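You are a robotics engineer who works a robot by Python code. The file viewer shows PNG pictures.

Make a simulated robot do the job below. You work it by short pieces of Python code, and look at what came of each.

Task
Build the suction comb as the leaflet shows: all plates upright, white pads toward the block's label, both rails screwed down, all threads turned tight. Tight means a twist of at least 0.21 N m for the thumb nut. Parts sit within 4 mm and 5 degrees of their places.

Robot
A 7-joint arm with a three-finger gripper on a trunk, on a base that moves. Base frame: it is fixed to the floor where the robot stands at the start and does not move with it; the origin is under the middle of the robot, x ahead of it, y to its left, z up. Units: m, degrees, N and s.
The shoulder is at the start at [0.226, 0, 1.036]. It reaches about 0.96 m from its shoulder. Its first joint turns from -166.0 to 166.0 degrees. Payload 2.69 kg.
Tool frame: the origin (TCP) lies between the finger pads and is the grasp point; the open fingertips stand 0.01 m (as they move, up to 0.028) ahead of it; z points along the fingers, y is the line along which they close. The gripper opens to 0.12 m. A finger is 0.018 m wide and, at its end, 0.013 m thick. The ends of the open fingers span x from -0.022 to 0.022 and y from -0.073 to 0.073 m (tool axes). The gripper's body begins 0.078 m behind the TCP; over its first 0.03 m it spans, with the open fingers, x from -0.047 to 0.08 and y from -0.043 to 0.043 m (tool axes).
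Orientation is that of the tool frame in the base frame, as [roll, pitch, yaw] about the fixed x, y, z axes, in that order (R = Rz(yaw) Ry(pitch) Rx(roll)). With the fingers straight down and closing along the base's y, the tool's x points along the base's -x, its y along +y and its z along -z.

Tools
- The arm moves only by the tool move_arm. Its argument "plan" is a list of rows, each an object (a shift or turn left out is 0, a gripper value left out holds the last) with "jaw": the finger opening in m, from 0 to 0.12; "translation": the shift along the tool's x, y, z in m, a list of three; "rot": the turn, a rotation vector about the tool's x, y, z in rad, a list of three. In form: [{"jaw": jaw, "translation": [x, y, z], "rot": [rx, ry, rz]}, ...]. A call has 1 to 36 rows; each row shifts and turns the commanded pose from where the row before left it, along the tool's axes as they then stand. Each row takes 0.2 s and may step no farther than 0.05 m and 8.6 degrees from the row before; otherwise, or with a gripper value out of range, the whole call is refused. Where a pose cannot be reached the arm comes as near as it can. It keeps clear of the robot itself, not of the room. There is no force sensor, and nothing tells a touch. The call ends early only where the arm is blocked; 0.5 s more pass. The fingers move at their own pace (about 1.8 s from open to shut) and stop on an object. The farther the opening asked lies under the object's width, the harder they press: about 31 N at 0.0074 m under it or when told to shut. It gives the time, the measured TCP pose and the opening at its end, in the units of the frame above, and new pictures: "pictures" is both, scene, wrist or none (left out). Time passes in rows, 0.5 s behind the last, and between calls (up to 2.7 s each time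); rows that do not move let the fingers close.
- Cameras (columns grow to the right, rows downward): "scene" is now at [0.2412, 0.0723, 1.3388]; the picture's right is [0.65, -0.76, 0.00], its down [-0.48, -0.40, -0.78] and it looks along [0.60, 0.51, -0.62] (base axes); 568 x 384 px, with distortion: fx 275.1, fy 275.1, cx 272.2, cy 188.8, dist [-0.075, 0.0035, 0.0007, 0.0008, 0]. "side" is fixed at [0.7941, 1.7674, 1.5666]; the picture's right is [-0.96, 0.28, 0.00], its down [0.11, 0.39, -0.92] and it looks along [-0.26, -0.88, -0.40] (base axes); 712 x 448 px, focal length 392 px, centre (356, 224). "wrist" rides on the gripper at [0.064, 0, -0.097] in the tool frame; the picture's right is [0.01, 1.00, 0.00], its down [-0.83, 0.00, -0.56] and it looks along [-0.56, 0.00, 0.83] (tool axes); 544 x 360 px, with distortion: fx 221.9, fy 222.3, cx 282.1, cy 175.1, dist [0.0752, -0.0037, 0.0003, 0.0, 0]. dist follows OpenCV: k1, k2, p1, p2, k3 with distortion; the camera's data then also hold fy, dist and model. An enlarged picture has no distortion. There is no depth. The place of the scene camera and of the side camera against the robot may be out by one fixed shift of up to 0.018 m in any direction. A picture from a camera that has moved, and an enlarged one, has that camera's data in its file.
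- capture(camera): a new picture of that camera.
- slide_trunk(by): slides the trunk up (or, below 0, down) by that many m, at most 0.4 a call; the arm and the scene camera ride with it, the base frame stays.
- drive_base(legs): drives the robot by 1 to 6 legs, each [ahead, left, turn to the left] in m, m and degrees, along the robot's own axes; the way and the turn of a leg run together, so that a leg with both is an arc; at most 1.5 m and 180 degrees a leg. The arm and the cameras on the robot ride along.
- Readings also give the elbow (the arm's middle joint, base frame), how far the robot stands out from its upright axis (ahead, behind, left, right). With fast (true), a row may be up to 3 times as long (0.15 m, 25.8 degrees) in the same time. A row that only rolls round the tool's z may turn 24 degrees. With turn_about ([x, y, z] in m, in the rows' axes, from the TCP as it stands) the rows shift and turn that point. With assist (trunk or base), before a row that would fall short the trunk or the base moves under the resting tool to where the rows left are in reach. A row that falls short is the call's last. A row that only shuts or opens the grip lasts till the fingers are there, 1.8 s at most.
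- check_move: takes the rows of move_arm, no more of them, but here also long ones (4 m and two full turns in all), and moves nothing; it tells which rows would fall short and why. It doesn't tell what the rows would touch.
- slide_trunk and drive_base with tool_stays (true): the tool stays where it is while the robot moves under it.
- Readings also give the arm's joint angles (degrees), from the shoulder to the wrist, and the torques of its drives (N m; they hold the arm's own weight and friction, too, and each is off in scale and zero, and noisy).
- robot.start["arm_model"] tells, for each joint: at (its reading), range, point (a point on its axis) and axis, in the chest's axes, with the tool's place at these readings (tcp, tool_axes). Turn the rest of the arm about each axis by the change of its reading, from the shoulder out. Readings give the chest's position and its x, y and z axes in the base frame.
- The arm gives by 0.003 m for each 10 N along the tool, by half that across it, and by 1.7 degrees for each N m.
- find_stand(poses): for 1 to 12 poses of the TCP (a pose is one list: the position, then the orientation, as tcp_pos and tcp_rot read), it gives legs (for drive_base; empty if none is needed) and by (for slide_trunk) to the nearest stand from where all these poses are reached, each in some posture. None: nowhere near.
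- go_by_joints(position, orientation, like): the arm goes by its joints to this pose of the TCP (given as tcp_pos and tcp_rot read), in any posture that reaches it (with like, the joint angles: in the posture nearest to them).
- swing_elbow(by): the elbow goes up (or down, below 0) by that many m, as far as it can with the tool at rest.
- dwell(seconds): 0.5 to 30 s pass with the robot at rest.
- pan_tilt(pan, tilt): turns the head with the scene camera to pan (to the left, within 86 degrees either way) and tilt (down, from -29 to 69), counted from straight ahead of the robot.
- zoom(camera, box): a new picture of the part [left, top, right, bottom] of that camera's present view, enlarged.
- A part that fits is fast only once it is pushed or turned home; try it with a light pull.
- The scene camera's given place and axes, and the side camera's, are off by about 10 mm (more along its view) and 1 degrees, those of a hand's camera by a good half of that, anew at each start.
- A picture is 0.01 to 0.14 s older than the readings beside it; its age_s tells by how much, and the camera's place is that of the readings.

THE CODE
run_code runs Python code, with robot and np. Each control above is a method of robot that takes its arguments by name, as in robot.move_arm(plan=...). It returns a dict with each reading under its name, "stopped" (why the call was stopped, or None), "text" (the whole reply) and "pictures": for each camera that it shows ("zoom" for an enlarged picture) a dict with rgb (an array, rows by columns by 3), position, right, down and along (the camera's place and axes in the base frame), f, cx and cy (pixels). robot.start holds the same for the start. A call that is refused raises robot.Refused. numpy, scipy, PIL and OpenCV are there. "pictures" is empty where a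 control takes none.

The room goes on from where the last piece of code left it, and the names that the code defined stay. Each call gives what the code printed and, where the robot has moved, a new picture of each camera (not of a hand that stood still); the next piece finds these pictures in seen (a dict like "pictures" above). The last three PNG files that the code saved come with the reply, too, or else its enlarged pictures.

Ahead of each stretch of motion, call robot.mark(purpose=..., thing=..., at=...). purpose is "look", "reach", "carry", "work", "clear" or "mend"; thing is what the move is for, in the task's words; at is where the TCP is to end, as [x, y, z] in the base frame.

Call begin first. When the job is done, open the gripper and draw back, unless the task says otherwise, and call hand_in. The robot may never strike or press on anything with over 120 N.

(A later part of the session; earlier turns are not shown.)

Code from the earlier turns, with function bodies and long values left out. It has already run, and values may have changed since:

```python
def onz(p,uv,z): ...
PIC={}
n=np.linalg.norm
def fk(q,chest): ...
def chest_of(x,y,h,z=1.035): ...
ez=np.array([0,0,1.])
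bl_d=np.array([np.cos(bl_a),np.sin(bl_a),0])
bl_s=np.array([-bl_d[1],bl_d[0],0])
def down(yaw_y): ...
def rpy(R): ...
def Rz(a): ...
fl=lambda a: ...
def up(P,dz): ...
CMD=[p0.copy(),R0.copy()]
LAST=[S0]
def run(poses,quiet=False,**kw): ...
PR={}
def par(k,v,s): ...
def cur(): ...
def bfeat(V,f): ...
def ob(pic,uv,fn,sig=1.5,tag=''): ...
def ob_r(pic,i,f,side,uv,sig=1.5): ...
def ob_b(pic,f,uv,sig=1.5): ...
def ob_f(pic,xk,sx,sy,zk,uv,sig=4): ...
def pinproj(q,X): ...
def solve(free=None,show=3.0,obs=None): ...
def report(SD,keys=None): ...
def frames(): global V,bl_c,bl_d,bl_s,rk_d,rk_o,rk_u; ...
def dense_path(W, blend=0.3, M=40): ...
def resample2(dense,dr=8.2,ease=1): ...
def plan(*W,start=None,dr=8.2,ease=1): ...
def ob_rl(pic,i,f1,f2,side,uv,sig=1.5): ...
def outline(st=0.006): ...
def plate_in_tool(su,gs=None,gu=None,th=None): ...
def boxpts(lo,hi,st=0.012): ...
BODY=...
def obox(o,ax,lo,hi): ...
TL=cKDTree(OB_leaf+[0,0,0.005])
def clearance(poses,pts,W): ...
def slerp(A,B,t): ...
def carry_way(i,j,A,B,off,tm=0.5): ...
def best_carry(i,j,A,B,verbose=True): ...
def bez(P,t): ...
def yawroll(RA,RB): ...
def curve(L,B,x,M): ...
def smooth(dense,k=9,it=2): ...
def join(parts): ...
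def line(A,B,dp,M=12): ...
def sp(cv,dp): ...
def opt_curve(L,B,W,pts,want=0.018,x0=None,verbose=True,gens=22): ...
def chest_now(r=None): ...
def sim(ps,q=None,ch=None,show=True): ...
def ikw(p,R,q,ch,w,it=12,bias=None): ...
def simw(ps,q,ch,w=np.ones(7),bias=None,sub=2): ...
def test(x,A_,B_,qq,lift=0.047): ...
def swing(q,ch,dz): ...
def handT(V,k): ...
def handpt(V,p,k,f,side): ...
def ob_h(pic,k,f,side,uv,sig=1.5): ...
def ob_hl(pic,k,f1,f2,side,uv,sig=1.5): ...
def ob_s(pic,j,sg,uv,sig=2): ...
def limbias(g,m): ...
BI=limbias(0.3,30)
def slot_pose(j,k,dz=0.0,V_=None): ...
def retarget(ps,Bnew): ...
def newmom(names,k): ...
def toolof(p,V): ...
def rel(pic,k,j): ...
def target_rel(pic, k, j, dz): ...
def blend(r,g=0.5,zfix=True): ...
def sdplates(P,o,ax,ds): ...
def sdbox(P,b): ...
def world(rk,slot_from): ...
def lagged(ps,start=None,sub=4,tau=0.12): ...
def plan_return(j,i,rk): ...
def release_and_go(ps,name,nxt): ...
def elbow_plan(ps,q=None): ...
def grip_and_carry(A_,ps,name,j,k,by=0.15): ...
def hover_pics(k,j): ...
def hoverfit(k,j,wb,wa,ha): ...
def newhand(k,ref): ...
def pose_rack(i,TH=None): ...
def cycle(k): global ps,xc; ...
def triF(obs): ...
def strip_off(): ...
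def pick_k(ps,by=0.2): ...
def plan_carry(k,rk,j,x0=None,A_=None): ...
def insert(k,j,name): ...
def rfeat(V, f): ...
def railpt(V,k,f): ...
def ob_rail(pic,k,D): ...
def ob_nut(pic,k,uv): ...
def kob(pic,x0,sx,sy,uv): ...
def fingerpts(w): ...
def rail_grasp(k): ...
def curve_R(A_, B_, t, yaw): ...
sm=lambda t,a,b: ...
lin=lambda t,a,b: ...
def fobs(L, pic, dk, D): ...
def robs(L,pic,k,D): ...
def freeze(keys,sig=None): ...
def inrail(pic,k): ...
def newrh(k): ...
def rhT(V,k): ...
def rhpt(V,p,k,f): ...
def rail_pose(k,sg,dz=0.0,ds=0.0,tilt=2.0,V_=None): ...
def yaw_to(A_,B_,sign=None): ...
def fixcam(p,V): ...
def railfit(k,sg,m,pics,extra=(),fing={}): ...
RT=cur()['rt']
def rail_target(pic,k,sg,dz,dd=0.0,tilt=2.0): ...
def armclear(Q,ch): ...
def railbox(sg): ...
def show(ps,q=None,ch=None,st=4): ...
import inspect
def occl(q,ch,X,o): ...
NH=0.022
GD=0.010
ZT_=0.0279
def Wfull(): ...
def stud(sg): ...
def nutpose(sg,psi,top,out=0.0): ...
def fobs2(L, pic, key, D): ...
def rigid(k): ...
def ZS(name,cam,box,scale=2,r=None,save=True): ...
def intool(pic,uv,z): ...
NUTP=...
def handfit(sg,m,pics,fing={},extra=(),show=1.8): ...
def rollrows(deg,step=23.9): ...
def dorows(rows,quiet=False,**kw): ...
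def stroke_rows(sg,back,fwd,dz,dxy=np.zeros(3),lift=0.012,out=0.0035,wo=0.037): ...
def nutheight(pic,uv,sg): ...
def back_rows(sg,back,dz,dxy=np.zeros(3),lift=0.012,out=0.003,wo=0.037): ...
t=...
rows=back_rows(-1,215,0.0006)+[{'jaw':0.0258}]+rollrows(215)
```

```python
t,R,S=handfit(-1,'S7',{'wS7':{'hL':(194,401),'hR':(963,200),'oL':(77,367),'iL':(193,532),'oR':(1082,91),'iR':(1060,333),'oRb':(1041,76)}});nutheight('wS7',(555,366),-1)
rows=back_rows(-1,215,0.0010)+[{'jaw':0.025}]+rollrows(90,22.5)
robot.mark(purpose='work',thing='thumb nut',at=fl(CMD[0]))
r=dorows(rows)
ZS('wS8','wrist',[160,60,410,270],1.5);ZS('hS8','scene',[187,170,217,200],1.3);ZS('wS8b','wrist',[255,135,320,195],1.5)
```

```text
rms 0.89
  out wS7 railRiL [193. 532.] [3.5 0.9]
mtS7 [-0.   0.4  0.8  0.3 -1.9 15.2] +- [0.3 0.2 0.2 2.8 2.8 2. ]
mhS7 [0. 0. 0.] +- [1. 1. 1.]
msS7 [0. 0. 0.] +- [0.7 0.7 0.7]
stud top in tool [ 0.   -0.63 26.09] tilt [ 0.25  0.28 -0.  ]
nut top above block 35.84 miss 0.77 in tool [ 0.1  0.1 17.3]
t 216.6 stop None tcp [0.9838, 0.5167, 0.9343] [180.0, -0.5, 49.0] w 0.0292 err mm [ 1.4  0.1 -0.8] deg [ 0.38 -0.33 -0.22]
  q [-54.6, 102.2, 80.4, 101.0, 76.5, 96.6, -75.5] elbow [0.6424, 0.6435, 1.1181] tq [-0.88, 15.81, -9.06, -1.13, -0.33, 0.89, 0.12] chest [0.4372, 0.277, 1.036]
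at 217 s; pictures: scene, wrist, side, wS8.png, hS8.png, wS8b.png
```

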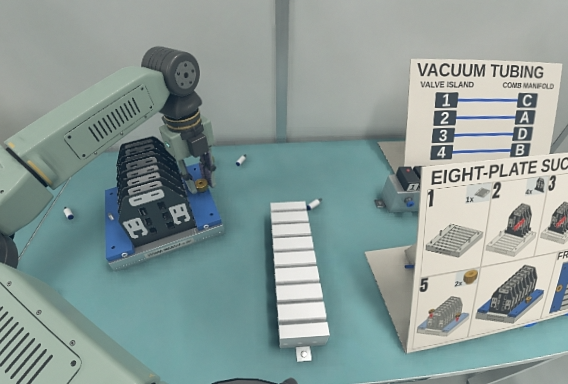

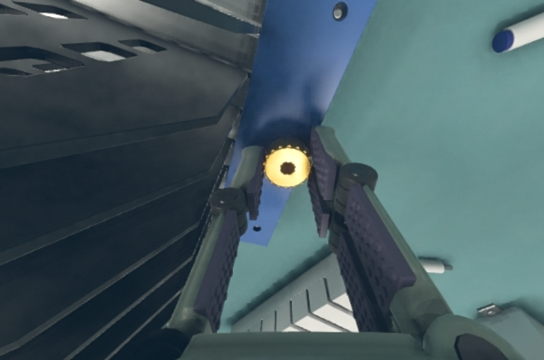

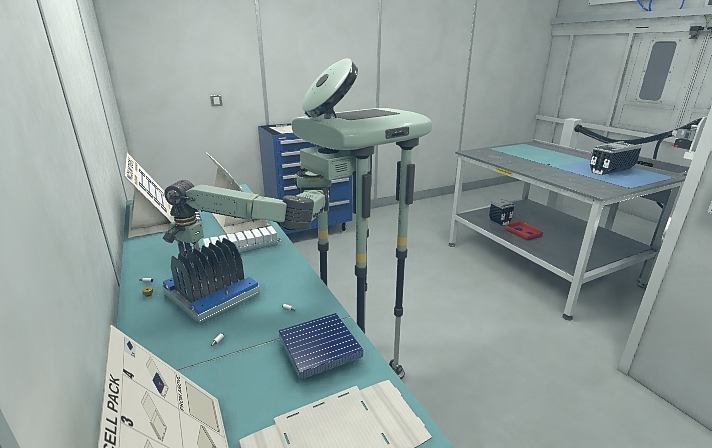

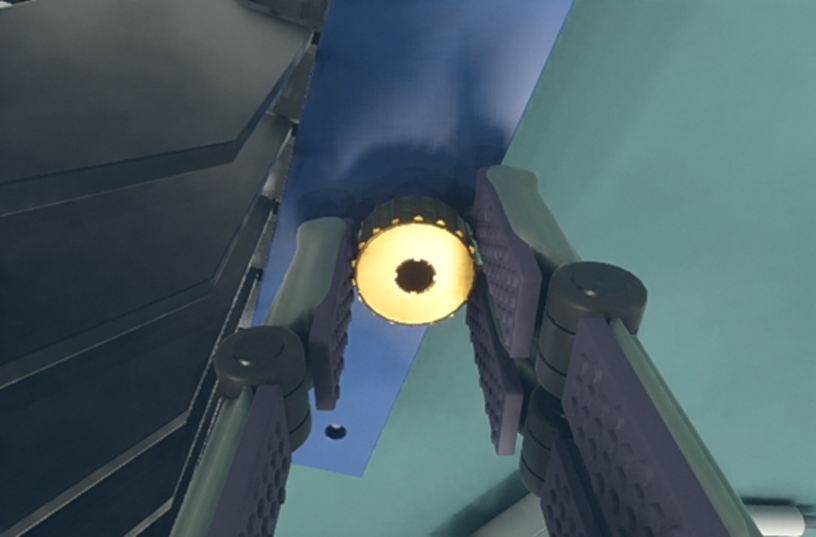

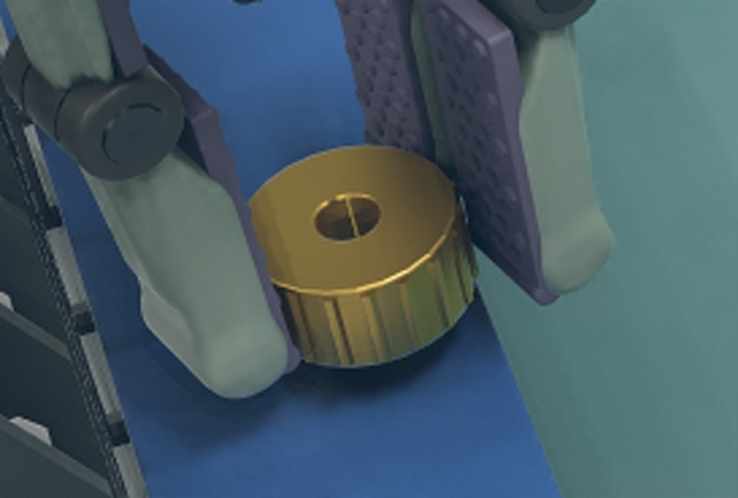

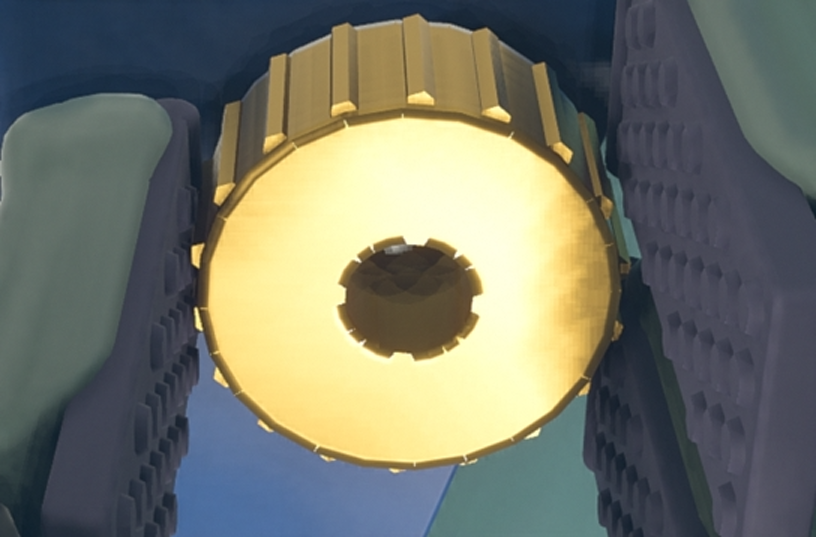

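```python
for a_ in(62,63):
    r=dorows(rollrows(a_))
    if r['joint torques'][6]>0.24:break
ZS('wS9','wrist',[160,60,410,270],1.5);ZS('hS9','scene',[187,170,217,200],1.3);ZS('wS9b','wrist',[255,135,320,195],1.5)
```

```text
t 217.5 stop None tcp [0.984, 0.5162, 0.9342] [-180.0, -0.1, -12.8] w 0.0292 err mm [ 1.6 -0.4 -0.9] deg [-0.02 -0.1  -0.02]
  q [-54.2, 100.7, 79.1, 100.9, 77.5, 98.3, -14.2] elbow [0.6504, 0.646, 1.1113] tq [-0.86, 16.49, -9.2, -0.66, -0.78, 1.41, 0.21] chest [0.4375, 0.2772, 1.0356]
t 218.5 stop None tcp [0.9828, 0.5174, 0.9357] [-179.6, -0.2, -75.7] w 0.0287 err mm [0.4 0.8 0.6] deg [-0.1  -0.44  0.09]
  q [-54.0, 99.3, 77.9, 100.7, 78.5, 99.6, 48.6] elbow [0.6528, 0.648, 1.099] tq [-1.09, 16.1, -8.71, -0.39, -0.47, 0.97, 0.26] chest [0.4373, 0.277, 1.0353]
at 219 s; pictures: scene, wrist, side, wS9.png, hS9.png, wS9b.png
```

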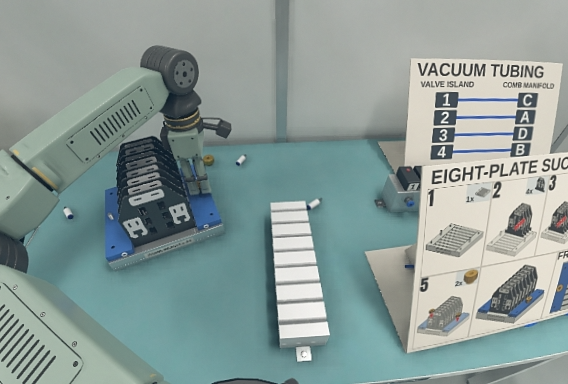

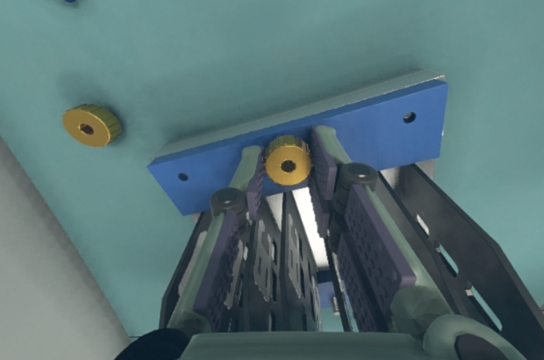

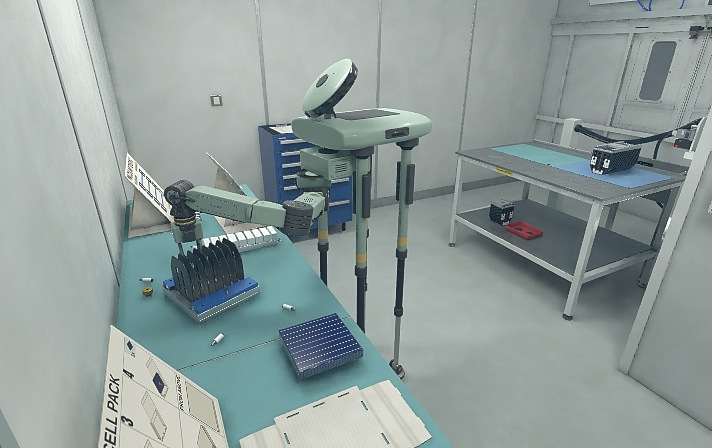

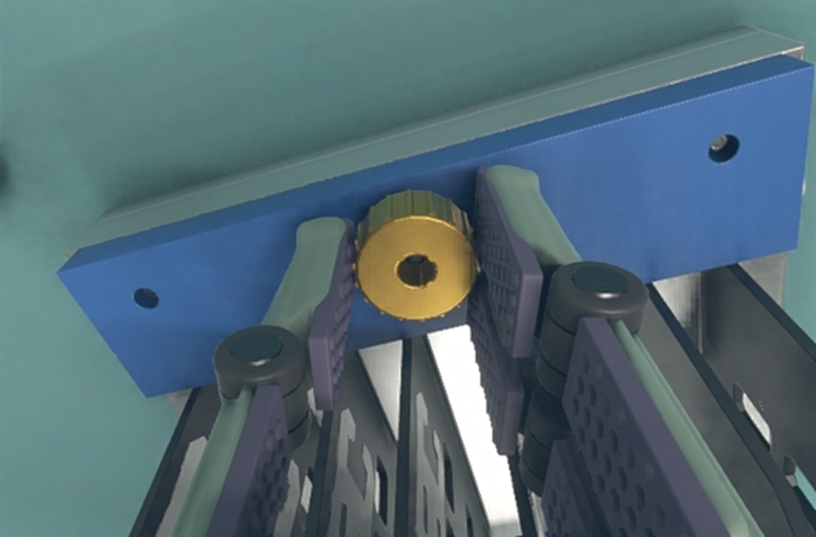

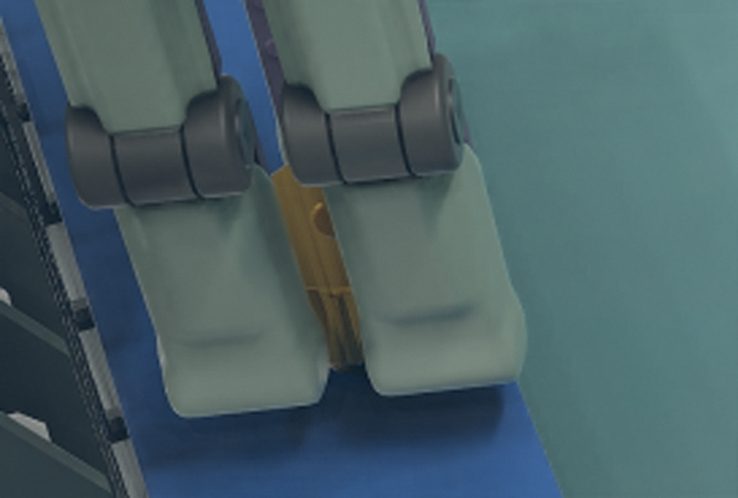

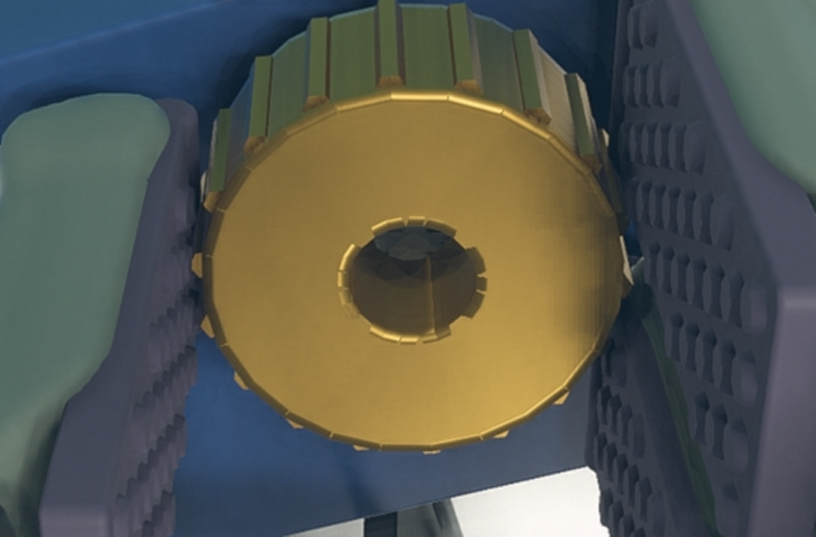

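```python
robot.mark(purpose='work',thing='thumb nut',at=fl(CMD[0]))
r=dorows([{'jaw':0.035}]+rollrows(-66)+[{'rot':[0.0,0.0,0.0],'translation':[0.0,0.0,0.0]},{'jaw':0.0}]+rollrows(30,10))
ZS('wS10b','wrist',[255,135,320,195],1.5);ZS('hS10','scene',[187,170,217,200],1.3)
```

```text
t 221.8 stop None tcp [0.9824, 0.5177, 0.9354] [-179.8, -0.4, -39.4] w 0.0294 err mm [0.  1.1 0.3] deg [-0.1  -0.44  0.39]
  q [-54.6, 102.1, 80.2, 100.8, 76.3, 96.8, 12.9] elbow [0.6455, 0.6458, 1.1173] tq [0.18, 16.33, -8.44, -1.0, -0.57, 0.81, 0.4] chest [0.4371, 0.277, 1.0353]
at 222 s; pictures: scene, wrist, side, wS10b.png, hS10.png
```

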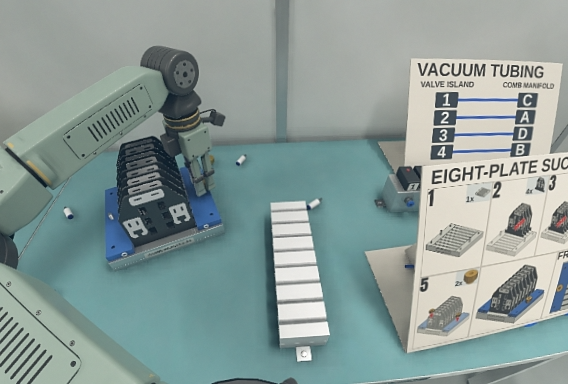

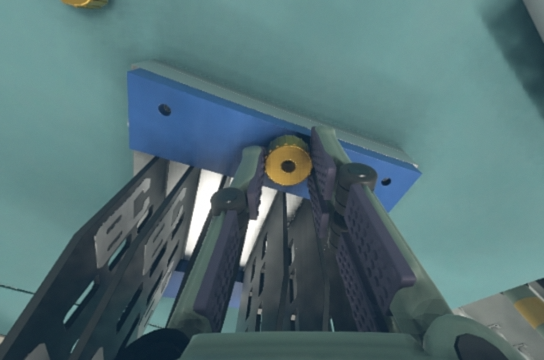

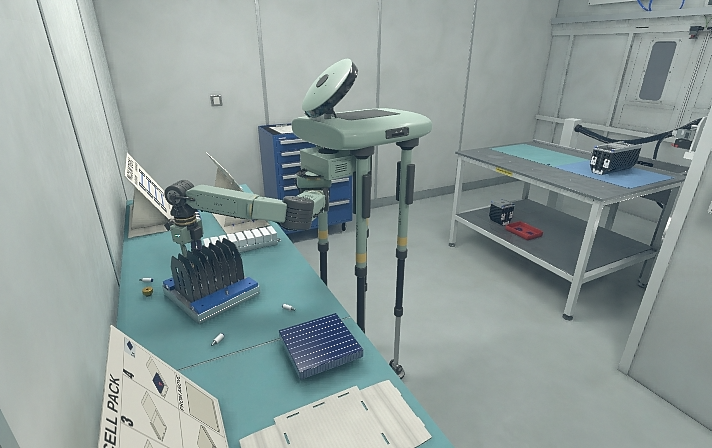

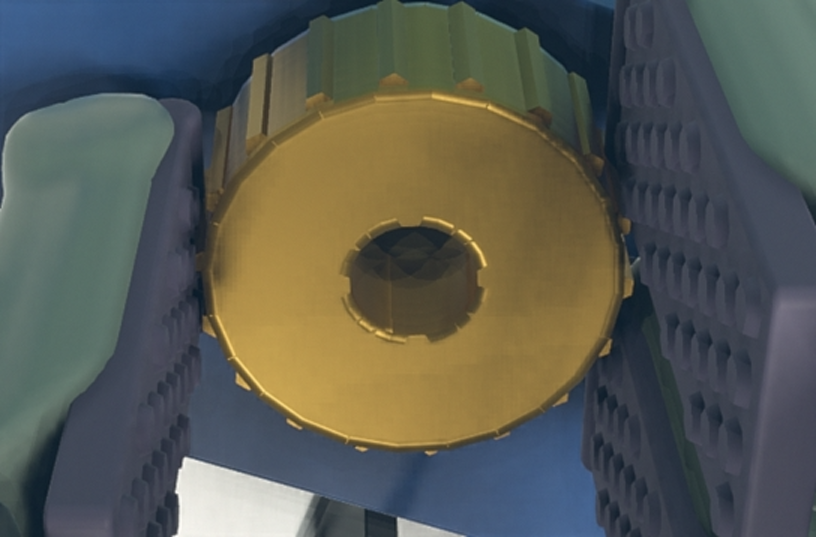

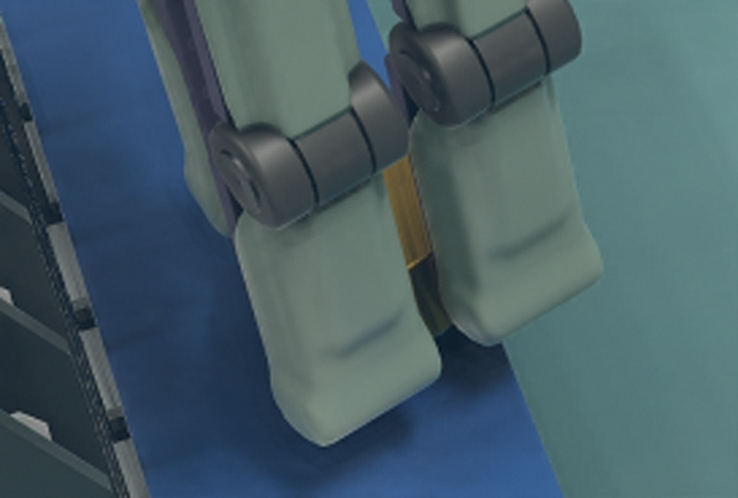

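```python
r=dorows(rollrows(12,4))
ZS('wS11b','wrist',[255,135,320,195],1.5);ZS('hS11','scene',[100,130,240,275],1.6)
```

```text
t 222.7 stop None tcp [0.9829, 0.5171, 0.9354] [-179.7, 0.0, -50.9] w 0.0287 err mm [0.5 0.5 0.3] deg [ 0.19 -0.23  0.88]
  q [-54.3, 101.5, 79.7, 100.8, 77.0, 97.7, 24.2] elbow [0.6508, 0.6478, 1.1153] tq [0.55, 15.69, -8.98, 0.02, -0.97, 0.62, 0.43] chest [0.4372, 0.2771, 1.0352]
at 223 s; pictures: scene, wrist, side, wS11b.png, hS11.png
```

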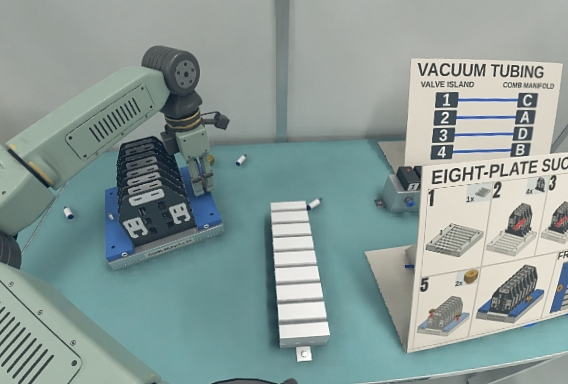

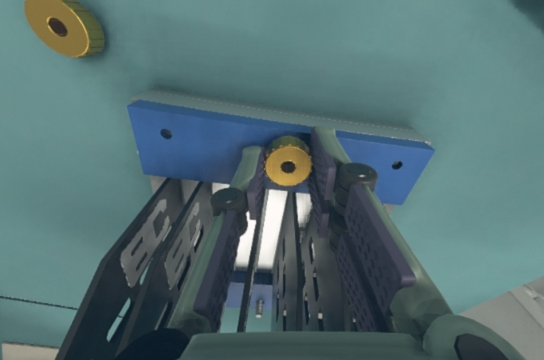

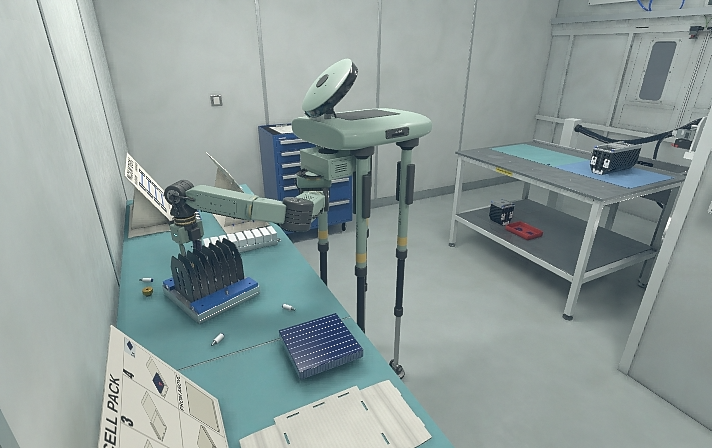

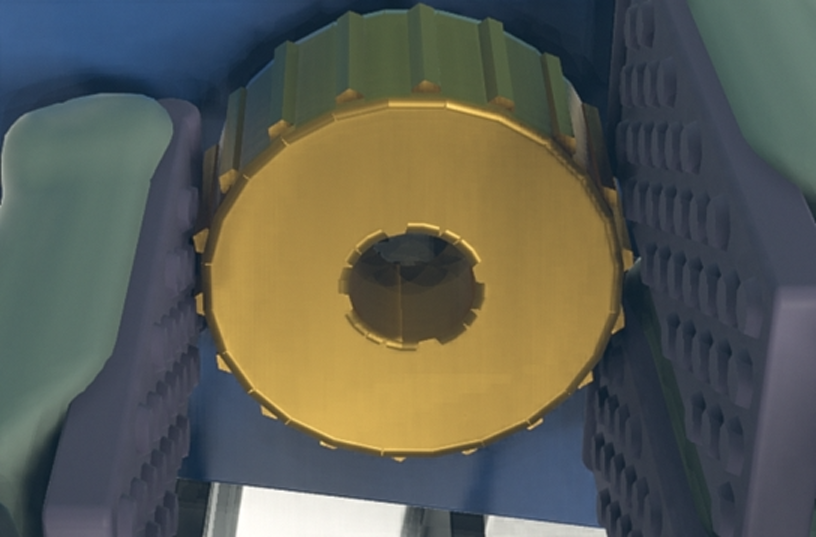

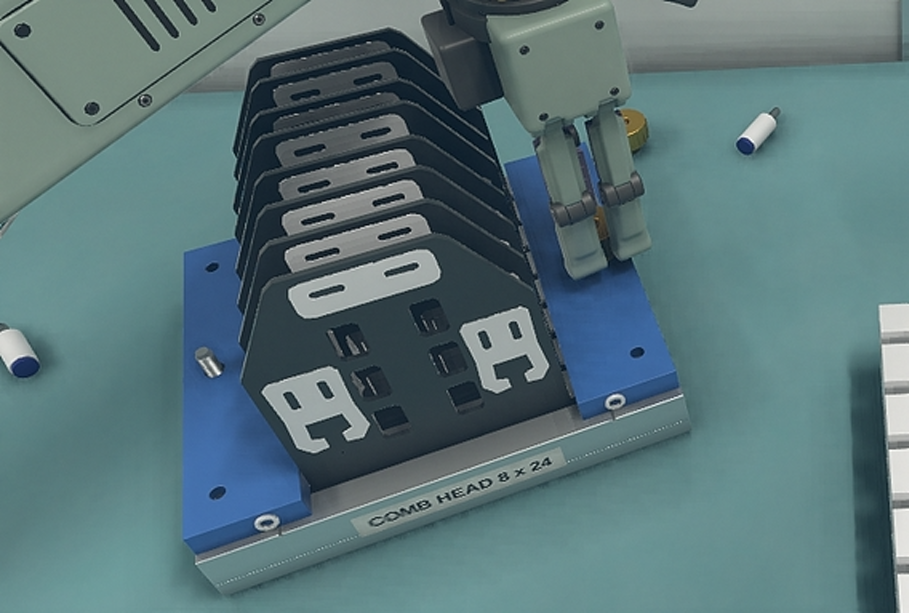

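```python
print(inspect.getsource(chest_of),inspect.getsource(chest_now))
ch0=chest_now();q0=np.array(LAST[0]['joint angles']);nut1=np.array([1.1275,0.5514,0.8724])
def chest_at(x,y,h,z=1.035):
    Q=Rz(h-21.5);c=np.array([0.319,0.228,0]);p=Q@(np.array(ch0[0])-c)+np.array([x,y,0]);return (p,Q@ch0[1])
print(ch0, fk(q0,ch0)[2].round(3))
G1=(nut1+ez*(-GD+ZT_),down(-140));HL=nutpose(1,108,0.054)
ps=plan(up(CMD,0.03)+(0.03,),up(G1,0.05)+(0.04,),G1+(0.03,0.0),up(G1,.19)+(0.04,),up(HL,.11)+(0.04,),HL+(0.03,))
Q=simw(ps,q0,ch0,bias=BI);qL=Q[-1];print(qL.round(),fk(qL,ch0)[2][3])
def strokeavail(q,ch):
    rs=[nutpose(1,108-8*i,0.041) for i in range(1,28)];Q=simw(rs,q,ch,bias=BI,sub=1)
    k=max(i for i,(q_,P) in enumerate(zip(Q,rs)) if q_[6]<=167);return 8*(k+1),Q[k].round(),fk(Q[k],ch)[2][3].round(3)
print('here',strokeavail(qL,ch0))
for (x,y,h) in((0.30,0.43,21.5),(0.28,0.55,21.5),(0.27,0.62,25),(0.25,0.70,21.5),(0.24,0.76,21.5),(0.24,0.82,11.6)):
    q=qL.copy()
    for t_ in np.linspace(0,1,25):
        ch=chest_at(0.319+(x-0.319)*t_,0.228+(y-0.228)*t_,21.5+(h-21.5)*t_);q,e=ikw(HL[0],HL[1],q,ch,np.ones(7),bias=BI)
    print((x,y,h),fk(q,ch)[2][1].round(2),q.round(),strokeavail(q,ch))
```

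```text
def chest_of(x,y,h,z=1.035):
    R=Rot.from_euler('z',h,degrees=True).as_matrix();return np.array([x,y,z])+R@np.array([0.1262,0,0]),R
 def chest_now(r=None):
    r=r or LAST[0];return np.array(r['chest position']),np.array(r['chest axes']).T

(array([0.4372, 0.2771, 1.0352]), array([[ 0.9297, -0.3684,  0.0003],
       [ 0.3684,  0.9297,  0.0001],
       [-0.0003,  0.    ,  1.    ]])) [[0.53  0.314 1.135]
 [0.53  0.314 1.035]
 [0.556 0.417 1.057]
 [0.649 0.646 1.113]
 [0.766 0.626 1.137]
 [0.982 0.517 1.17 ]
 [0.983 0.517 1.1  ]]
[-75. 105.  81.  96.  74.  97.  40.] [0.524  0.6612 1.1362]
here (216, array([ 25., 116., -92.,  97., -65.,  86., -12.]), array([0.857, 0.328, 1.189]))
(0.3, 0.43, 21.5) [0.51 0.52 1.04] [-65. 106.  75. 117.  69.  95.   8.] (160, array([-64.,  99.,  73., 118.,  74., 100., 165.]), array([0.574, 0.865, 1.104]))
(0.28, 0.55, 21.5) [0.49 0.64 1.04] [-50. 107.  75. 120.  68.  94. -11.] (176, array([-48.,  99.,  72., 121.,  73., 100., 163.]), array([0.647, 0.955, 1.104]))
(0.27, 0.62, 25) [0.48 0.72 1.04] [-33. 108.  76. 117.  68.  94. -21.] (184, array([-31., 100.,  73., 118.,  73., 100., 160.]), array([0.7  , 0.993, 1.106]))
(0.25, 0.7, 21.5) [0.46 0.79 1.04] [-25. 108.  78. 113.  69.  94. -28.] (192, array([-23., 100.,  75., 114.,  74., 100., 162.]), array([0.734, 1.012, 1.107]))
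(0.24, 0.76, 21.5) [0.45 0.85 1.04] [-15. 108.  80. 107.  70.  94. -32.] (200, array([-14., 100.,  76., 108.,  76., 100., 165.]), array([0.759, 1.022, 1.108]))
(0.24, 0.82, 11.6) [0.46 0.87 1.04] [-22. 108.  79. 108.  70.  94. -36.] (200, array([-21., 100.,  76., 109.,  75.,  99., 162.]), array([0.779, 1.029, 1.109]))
at 223 s; pictures: none, as the robot has not moved
```

```python
A=(CMD[0].copy(),CMD[1].copy());G=(nut1+ez*(-GD+ZT_),down(-141));H=up(G,0.0075)
W=Wfull();W['nutR']=obox(stud(-1)+ez*RT,[bl_d,bl_s,ez],[-.0145,-.0145,0],[.0145,.0145,NH]);W['nut1']=obox(nut1-ez*NH,[G[1][:,0],G[1][:,1],ez],[-.0145,-.0145,0],[.0145,.0145,NH])
P1=A[0]+ez*0.012
ctrl=[P1,P1+ez*0.035-bl_s*0.005,H[0]+ez*0.085-bl_s*0.004,H[0]]
seg=[(bez(ctrl,t),slerp(A[1],H[1],t),0.014+0.02*np.sin(np.pi*t)) for t in np.linspace(0,1,90)]
ps=resample2(line(A,(P1,A[1]),0.014)+seg,8.0,1);print(len(ps))
lg=lagged(ps)
print(clearance(lg[8:],np.vstack([fingerpts(.044),BODY]),W))
qe=show(ps,st=3)
sd_=robot.capture(camera='side')['pictures']['side'];hc=robot.capture(camera='scene')['pictures']['scene']
print(onz(sd_,(113,326),1.117),onz(sd_,(113,326),1.05),onz(hc,(40,160),0.851),onz(hc,(0,205),0.851),TL.data.max(0),TL.data.min(0))
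print({k:v for k,v in LAST[0].items() if k not in('pictures','text')})
```

```text
10
{'nut1': (0.0071, 32), 'nutR': (0.0085, 0), 'railR': (0.0111, 24), 'block': (0.0121, 28)}
arm (0.048, 'bplates', 9)
[0.982 0.517 0.942] [-54. 103.  80. 100.  75.  98.  25.] [0.65 0.64 1.12] 0.0
[1.035 0.526 0.969] [-46. 106.  82.  86.  74.  99.  31.] [0.69 0.62 1.14] 0.0
[1.114 0.546 0.939] [-34. 104.  88.  66.  78.  97.  40.] [0.76 0.58 1.12] 0.0
[1.128 0.551 0.898] [-32. 101.  91.  63.  80.  94.  41.] [0.77 0.58 1.1 ] 0.0
[1.128 0.551 0.898] [-32. 101.  91.  63.  80.  94.  41.] [0.77 0.58 1.1 ] 0.0
[1.0487 1.0992 1.117 ] [1.0867 0.9997 1.05  ] [1.0675 1.0555 0.851 ] [0.8922 1.0352 0.851 ] [1.3   0.149 1.117] [ 0.714 -0.293  0.842]
{'stopped': None, 'time': 222.7, 'tcp_pos': [0.9829, 0.5171, 0.9354], 'tcp_rot': [-179.7, 0.0, -50.9], 'width': 0.0287, 'joint angles': [-54.3, 101.5, 79.7, 100.8, 77.0, 97.7, 24.2], 'joint torques': [0.55, 15.69, -8.98, 0.02, -0.97, 0.62, 0.43], 'elbow': [0.6508, 0.6478, 1.1153], "joints allow a turn about the tool's z of": [140.0, -200.0], 'trunk travel left (down, up)': [-0.612, 0.001], 'robot x, y, heading': [0.3195, 0.2276, 21.5], 'stands out': [0.773, 0.306, 0.334, 0.306], 'chest position': [0.4372, 0.2771, 1.0352], 'chest axes': [[0.9297, 0.3684, -0.0003], [-0.3684, 0.9297, 0.0], [0.0003, 0.0001, 1.0]], 'head pan, tilt': [-13.9, 45.0]}
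at 223 s; pictures: none, as the robot has not moved
```

```python
robot.mark(purpose='clear',thing='thumb nut',at=fl(P1))
r=run([(CMD[0],CMD[1],0.038)]+[(P[0],P[1],0.044) for P in ps[:2]],quiet=True) if False else None
robot.mark(purpose='reach',thing='second thumb nut',at=fl(H[0]))
r=run([(CMD[0],CMD[1],0.038)]+[(P[0],P[1],0.044) for P in ps])
ZS('wM1','wrist',[190,90,380,230],2);ZS('hM1','scene',[180,130,240,195],1.6);ZS('sM1','side',[125,255,175,305],1.4)
```

```text
t 225.6 stop None tcp [1.1285, 0.5528, 0.8973] [-179.9, 0.0, -50.9] w 0.0445 err mm [ 1.   1.4 -0.5] deg [ 0.06 -0.08  0.1 ]
  q [-32.1, 98.7, 87.8, 63.1, 83.3, 95.8, 41.0] elbow [0.7706, 0.5771, 1.0895] tq [-0.72, 21.51, -7.89, -0.17, 0.02, 0.04, 0.1] chest [0.437, 0.277, 1.0353]
at 226 s; pictures: scene, wrist, side, wM1.png, hM1.png, sM1.png
```

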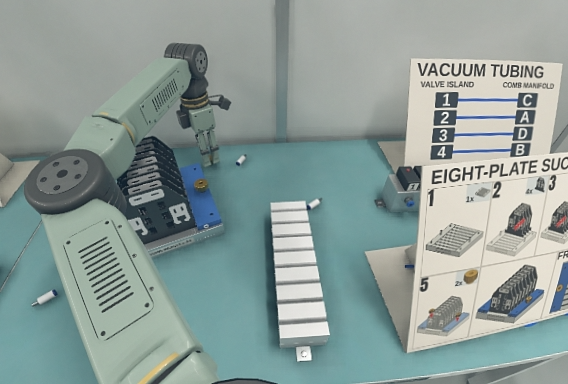

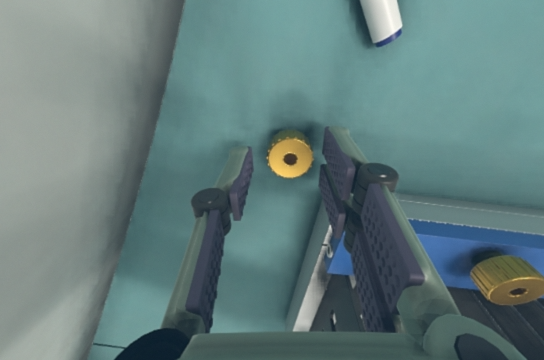

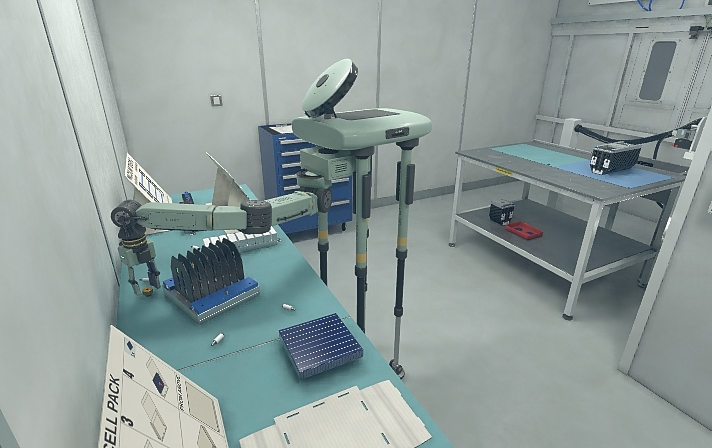

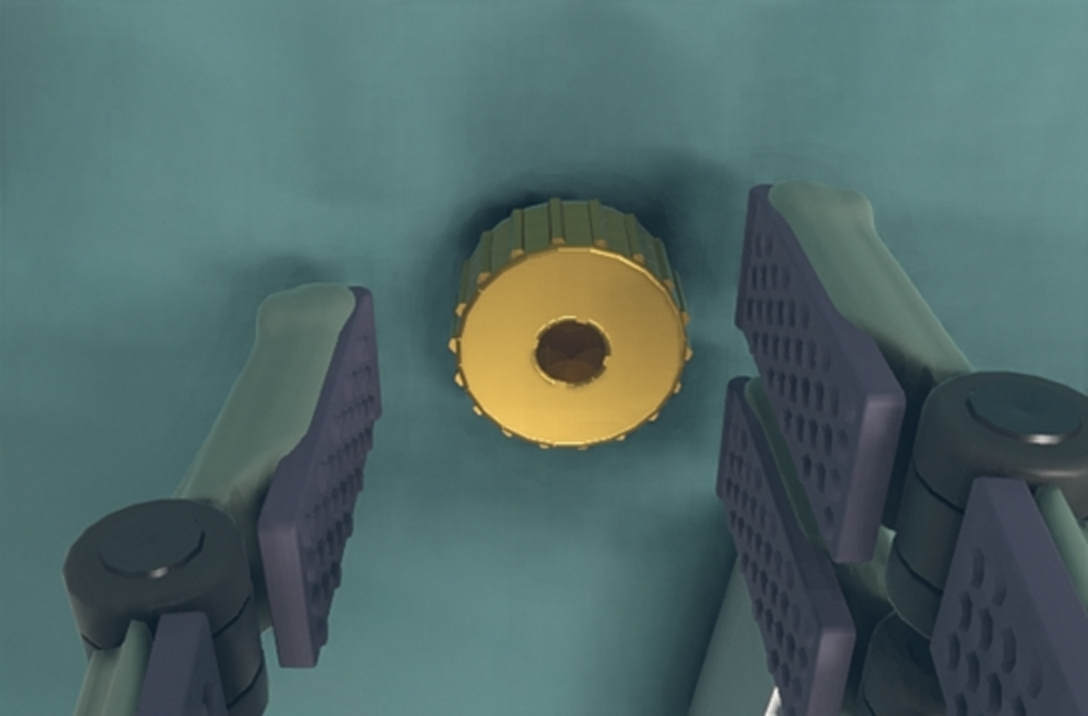

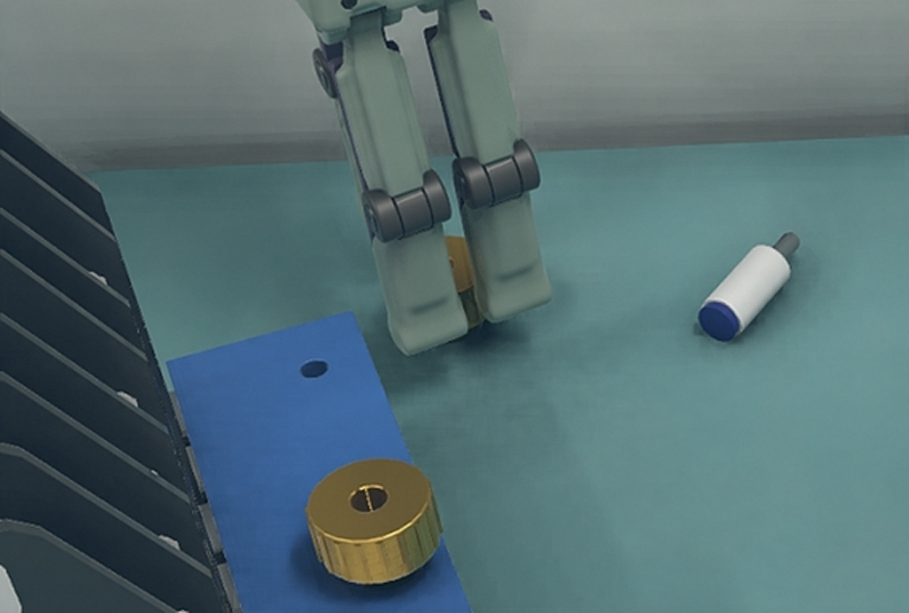

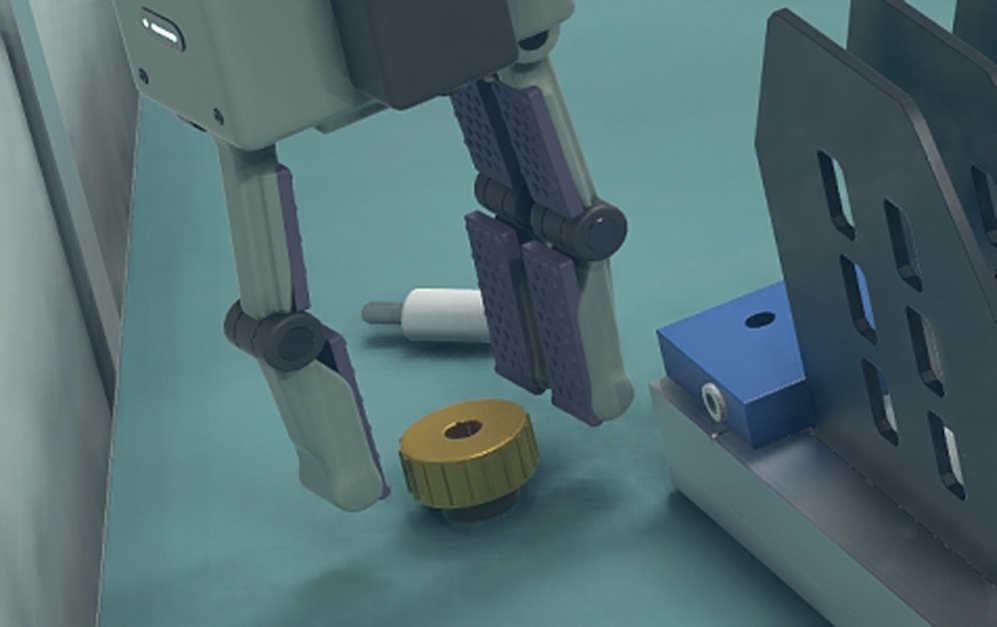

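```python
ZS('wM1r','wrist',[450,225,544,320],1.5)
freeze(['fN3']);newmom(['wM1','sM1','hM1'],'M1');par('msM1',[0]*3,0.0007);PR['mtM1'][2][:3]=0.0012;freeze(['nut1'],0.0007)
LN=[];fobs2(LN,'sM1','fN3',[('k',0,-1,-1,(296,343)),('k',-0.013,-1,1,(603,233))])
for pic,uv,s_ in(('wM1',(572,351),2),('sM1',(463,430),1.5)):LN.append((pic,np.array(uv,float),lambda V,p:V['nut1'],s_,'nut'))
robs(LN,'sM1','railR',{'hL':(760,320),'oL':(657,331),'iL':(746,402)})
SD=solve(['nut1','mtM1','msM1'],obs=LN,show=1.5)
V=cur();t,R=toolof(PIC['wM1'],V);e=R.T@(V['nut1']-t);print('nut in tool',(e*1000).round(2))
dz_=float(np.clip(e[2]-0.018,0.007,0.010));dx_=intool('wM1',(572,351),dz_+0.018)
mv=np.array([dx_[0]*0.8,dx_[1]*0.92,dz_]);print(mv)
R_=CMD[1];T=(CMD[0]+R_@mv,R_)
robot.mark(purpose='reach',thing='second thumb nut',at=fl(T[0]))
r=run([(CMD[0]+R_@(mv*[1,1,.55]),R_,0.040),(T[0],T[1],0.035),(T[0],T[1],0.0)])
ZS('wM2','wrist',[190,90,380,230],2);ZS('sM2','side',[125,255,175,305],1.4)
```

```text
rms 0.51
nut in tool [ 0.78  1.87 26.87]
[0.0007 0.0018 0.0089]
t 226.9 stop None tcp [1.1272, 0.5496, 0.8866] [-179.8, 0.0, -50.9] w 0.0293 err mm [ 0.7 -0.2 -2.3] deg [ 0.13 -0.16  0.1 ]
  q [-32.4, 98.0, 88.2, 64.2, 83.7, 95.0, 40.3] elbow [0.7724, 0.5818, 1.0897] tq [-0.34, 21.64, -7.85, -0.1, -0.08, 0.13, 0.09] chest [0.437, 0.277, 1.0353]
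at 227 s; pictures: scene, wrist, side, wM1r.png, wM2.png, sM2.png
```

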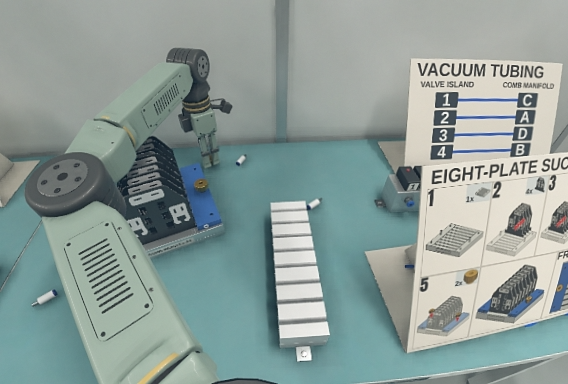

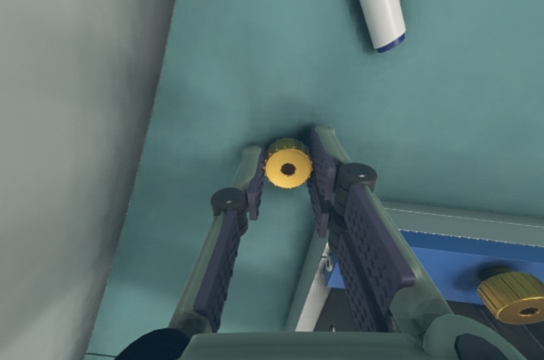

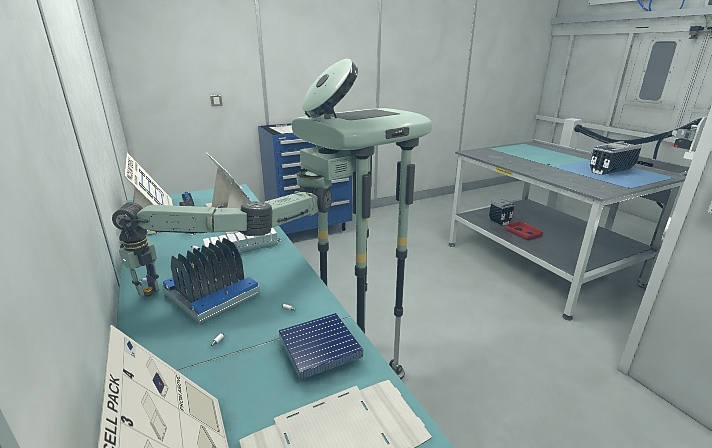

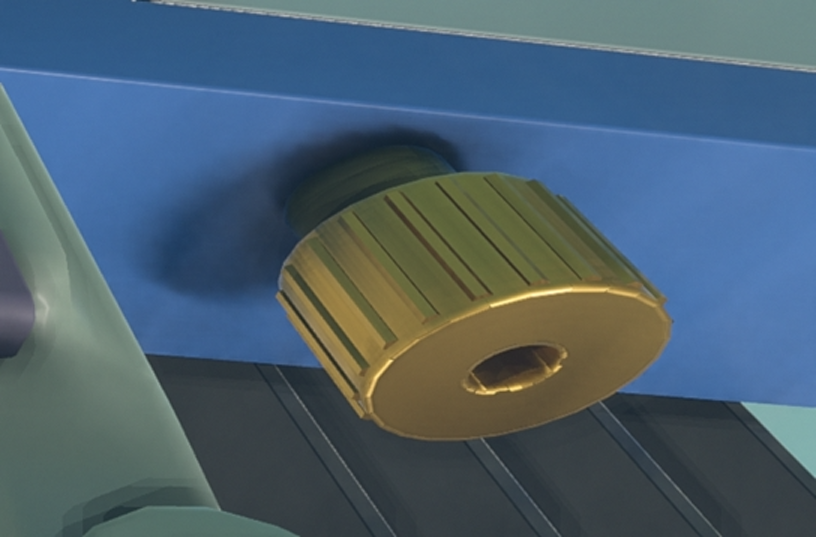

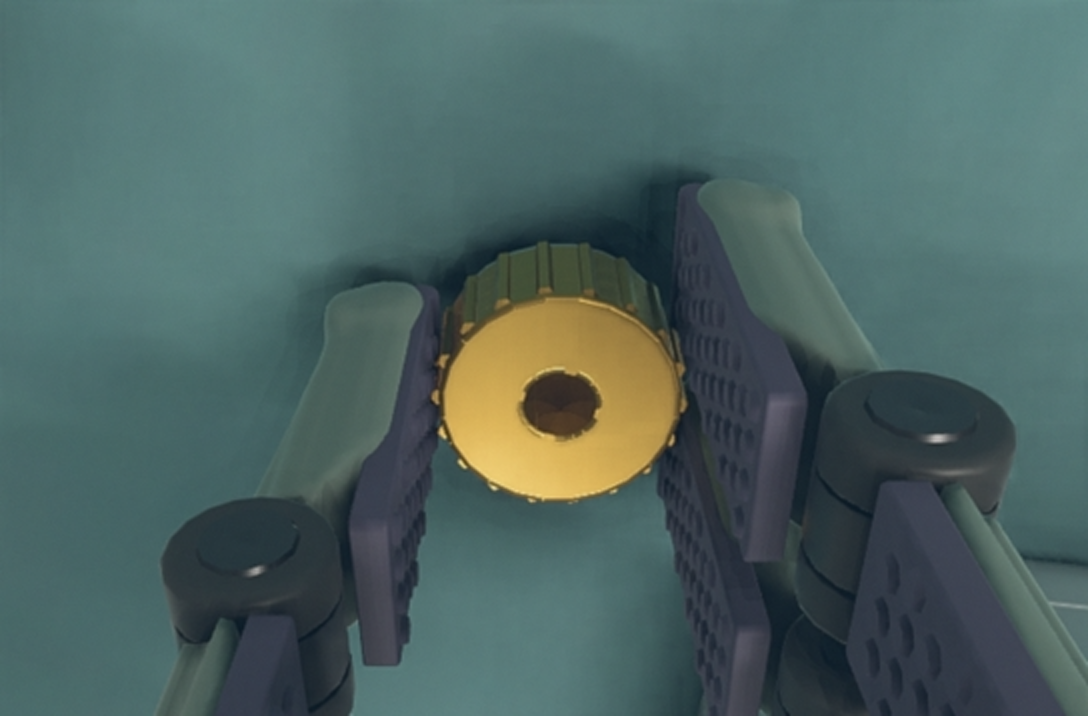

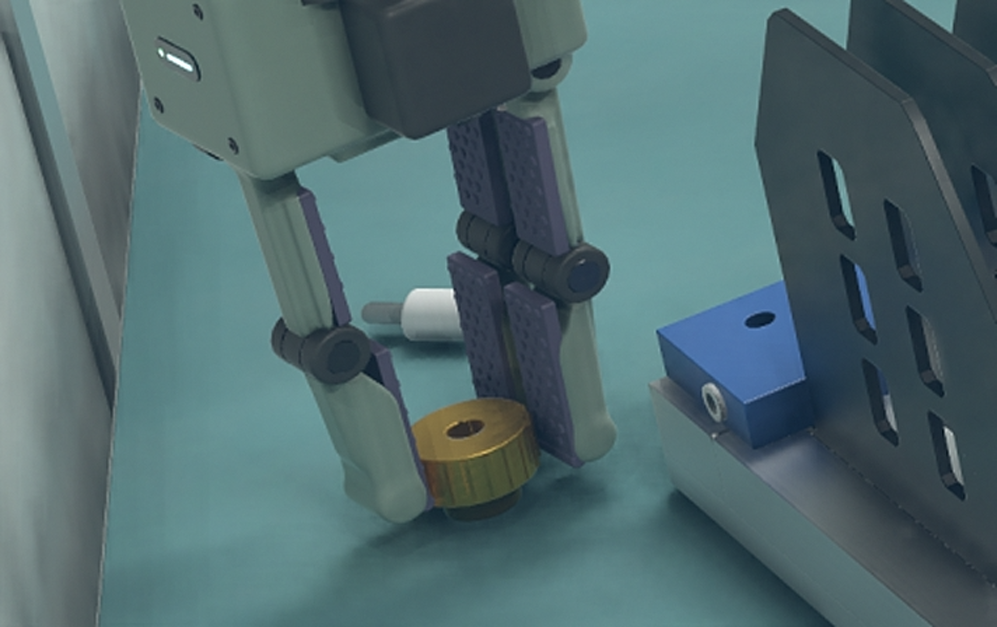

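```python
A=(CMD[0].copy(),CMD[1].copy());HL=nutpose(1,108,0.0271+0.005+NH);Wt=(HL[0]+ez*0.04+bl_s*0.012,HL[1])
P1=A[0]+ez*0.015
W=Wfull();W['nutR']=obox(stud(-1)+ez*RT,[bl_d,bl_s,ez],[-.0145,-.0145,0],[.0145,.0145,NH])
for h1,h2,o2,b2 in((0.20,0.12,0.02,0.0),(0.16,0.10,0.03,0.04),(0.12,0.05,0.04,0.10),(0.10,0.03,0.04,0.15)):
    ctrl=[P1,P1+ez*h1,Wt[0]+ez*h2+bl_s*o2+bl_d*b2,Wt[0]]
    seg=[(bez(ctrl,t),slerp(A[1],Wt[1],lin(t,.1,.9)),0.018+0.026*np.sin(np.pi*t)) for t in np.linspace(0,1,90)]
    ps=resample2(line(A,(P1,A[1]),0.016)+seg,8.0,1);lg=lagged(ps)
    print(len(ps),round(sum(n(a[0]-b[0]) for a,b in zip(ps[:-1],ps[1:])),3),clearance(lg[8:],np.vstack([fingerpts(.029),BODY,NUTP]),W))
print(A[0],Wt[0])
```

```text
16 0.437 {'bplates': (0.0064, 27), 'block': (0.0128, 0), 'railR': (0.0134, 3), 'table': (0.0192, 0)}
15 0.409 {'bplates': (-0.0014, 27), 'block': (0.0126, 0), 'railR': (0.0126, 3), 'table': (0.019, 0)}
14 0.383 {'bplates': (-0.0015, 29), 'railR': (0.011, 4), 'block': (0.0122, 0), 'table': (0.0192, 0)}
14 0.386 {'bplates': (-0.0014, 27), 'railR': (0.0099, 3), 'block': (0.0116, 1), 'table': (0.0197, 0)}
[1.1265 0.5498 0.8889] [0.8745 0.6985 0.994 ]
at 227 s; pictures: none, as the robot has not moved
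```

```python
PT=np.vstack([fingerpts(.029),NUTP]);Wp={'bplates':W['bplates']};best=[]
for h1 in(0.14,0.19,0.24):
  for b1 in(0.0,0.03,0.06):
    for h2,o2,b2 in((0.12,0.02,0),(0.15,0.02,0.0),(0.10,0.04,0.08),(0.06,0.05,0.16),(0.12,0.02,0.1)):
        ctrl=[P1,P1+ez*h1+bl_d*b1,Wt[0]+ez*h2+bl_s*o2+bl_d*b2,Wt[0]]
        seg=[(bez(ctrl,t),slerp(A[1],Wt[1],lin(t,.1,.9)),0.018+0.026*np.sin(np.pi*t)) for t in np.linspace(0,1,50)]
        ps=resample2(line(A,(P1,A[1]),0.016)+seg,8.0,1);lg=lagged(ps,sub=3)
        c_=clearance(lg[6:],PT,Wp)['bplates'][0];best.append((round(sum(n(a[0]-b[0]) for a,b in zip(ps[:-1],ps[1:])),3),c_,(h1,b1,h2,o2,b2),ps))
ok=sorted([b for b in best if b[1]>=0.018],key=lambda b:b[0]);print([b[:3] for b in ok[:5]])
ps=ok[0][3];lg=lagged(ps);print(len(ps),clearance(lg[8:],np.vstack([fingerpts(.029),BODY,NUTP]),W));qe=show(ps,st=3)
```

```text
[(np.float64(0.457), 0.0191, (0.24, 0.0, 0.1, 0.04, 0.08)), (np.float64(0.459), 0.0207, (0.24, 0.0, 0.12, 0.02, 0)), (np.float64(0.463), 0.0207, (0.24, 0.03, 0.12, 0.02, 0)), (np.float64(0.463), 0.019, (0.24, 0.03, 0.1, 0.04, 0.08)), (np.float64(0.466), 0.0205, (0.24, 0.0, 0.12, 0.02, 0.1))]
17 {'block': (0.0129, 0), 'railR': (0.0139, 3), 'table': (0.0191, 0), 'bplates': (0.0192, 38)}
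arm (0.04, 'bplates', 0)
[1.127 0.55  0.896] [-32.  99.  89.  64.  82.  95.  41.] [0.77 0.58 1.09] 0.0
[1.123 0.554 0.955] [-31. 105.  88.  60.  78.  99.  43.] [0.77 0.57 1.13] 0.0
[1.096 0.582 1.03 ] [-34. 111.  86.  57.  74. 105.  45.] [0.75 0.57 1.17] 0.0
[1.019 0.652 1.076] [-47. 115.  82.  61.  71. 108.  49.] [0.68 0.6  1.19] 0.0
[0.927 0.71  1.051] [-64. 113.  80.  75.  70. 105.  49.] [0.59 0.64 1.18] 0.0
[0.878 0.703 1.   ] [-75. 109.  79.  90.  70. 100.  43.] [0.53 0.65 1.16] 0.0
[0.874 0.699 0.994] [-75. 109.  79.  92.  71. 100.  43.] [0.52 0.65 1.16] 0.0
at 227 s; pictures: none, as the robot has not moved
```

```python
ps=ok[1][3]
robot.mark(purpose='carry',thing='second thumb nut',at=fl(Wt[0]))
r=run(ps)
```

```text
t 230.8 stop None tcp [0.8761, 0.6989, 0.9935] [-180.0, 0.1, -40.9] w 0.0293 err mm [ 1.6  0.4 -0.5] deg [ 0.07  0.08 -0.12]
  q [-74.8, 106.1, 76.8, 91.7, 73.2, 102.2, 41.9] elbow [0.5285, 0.658, 1.144] tq [-0.07, 17.51, -9.18, -2.15, -0.1, 0.2, 0.05] chest [0.4387, 0.2773, 1.0341]
at 231 s; pictures: scene, wrist, side
```

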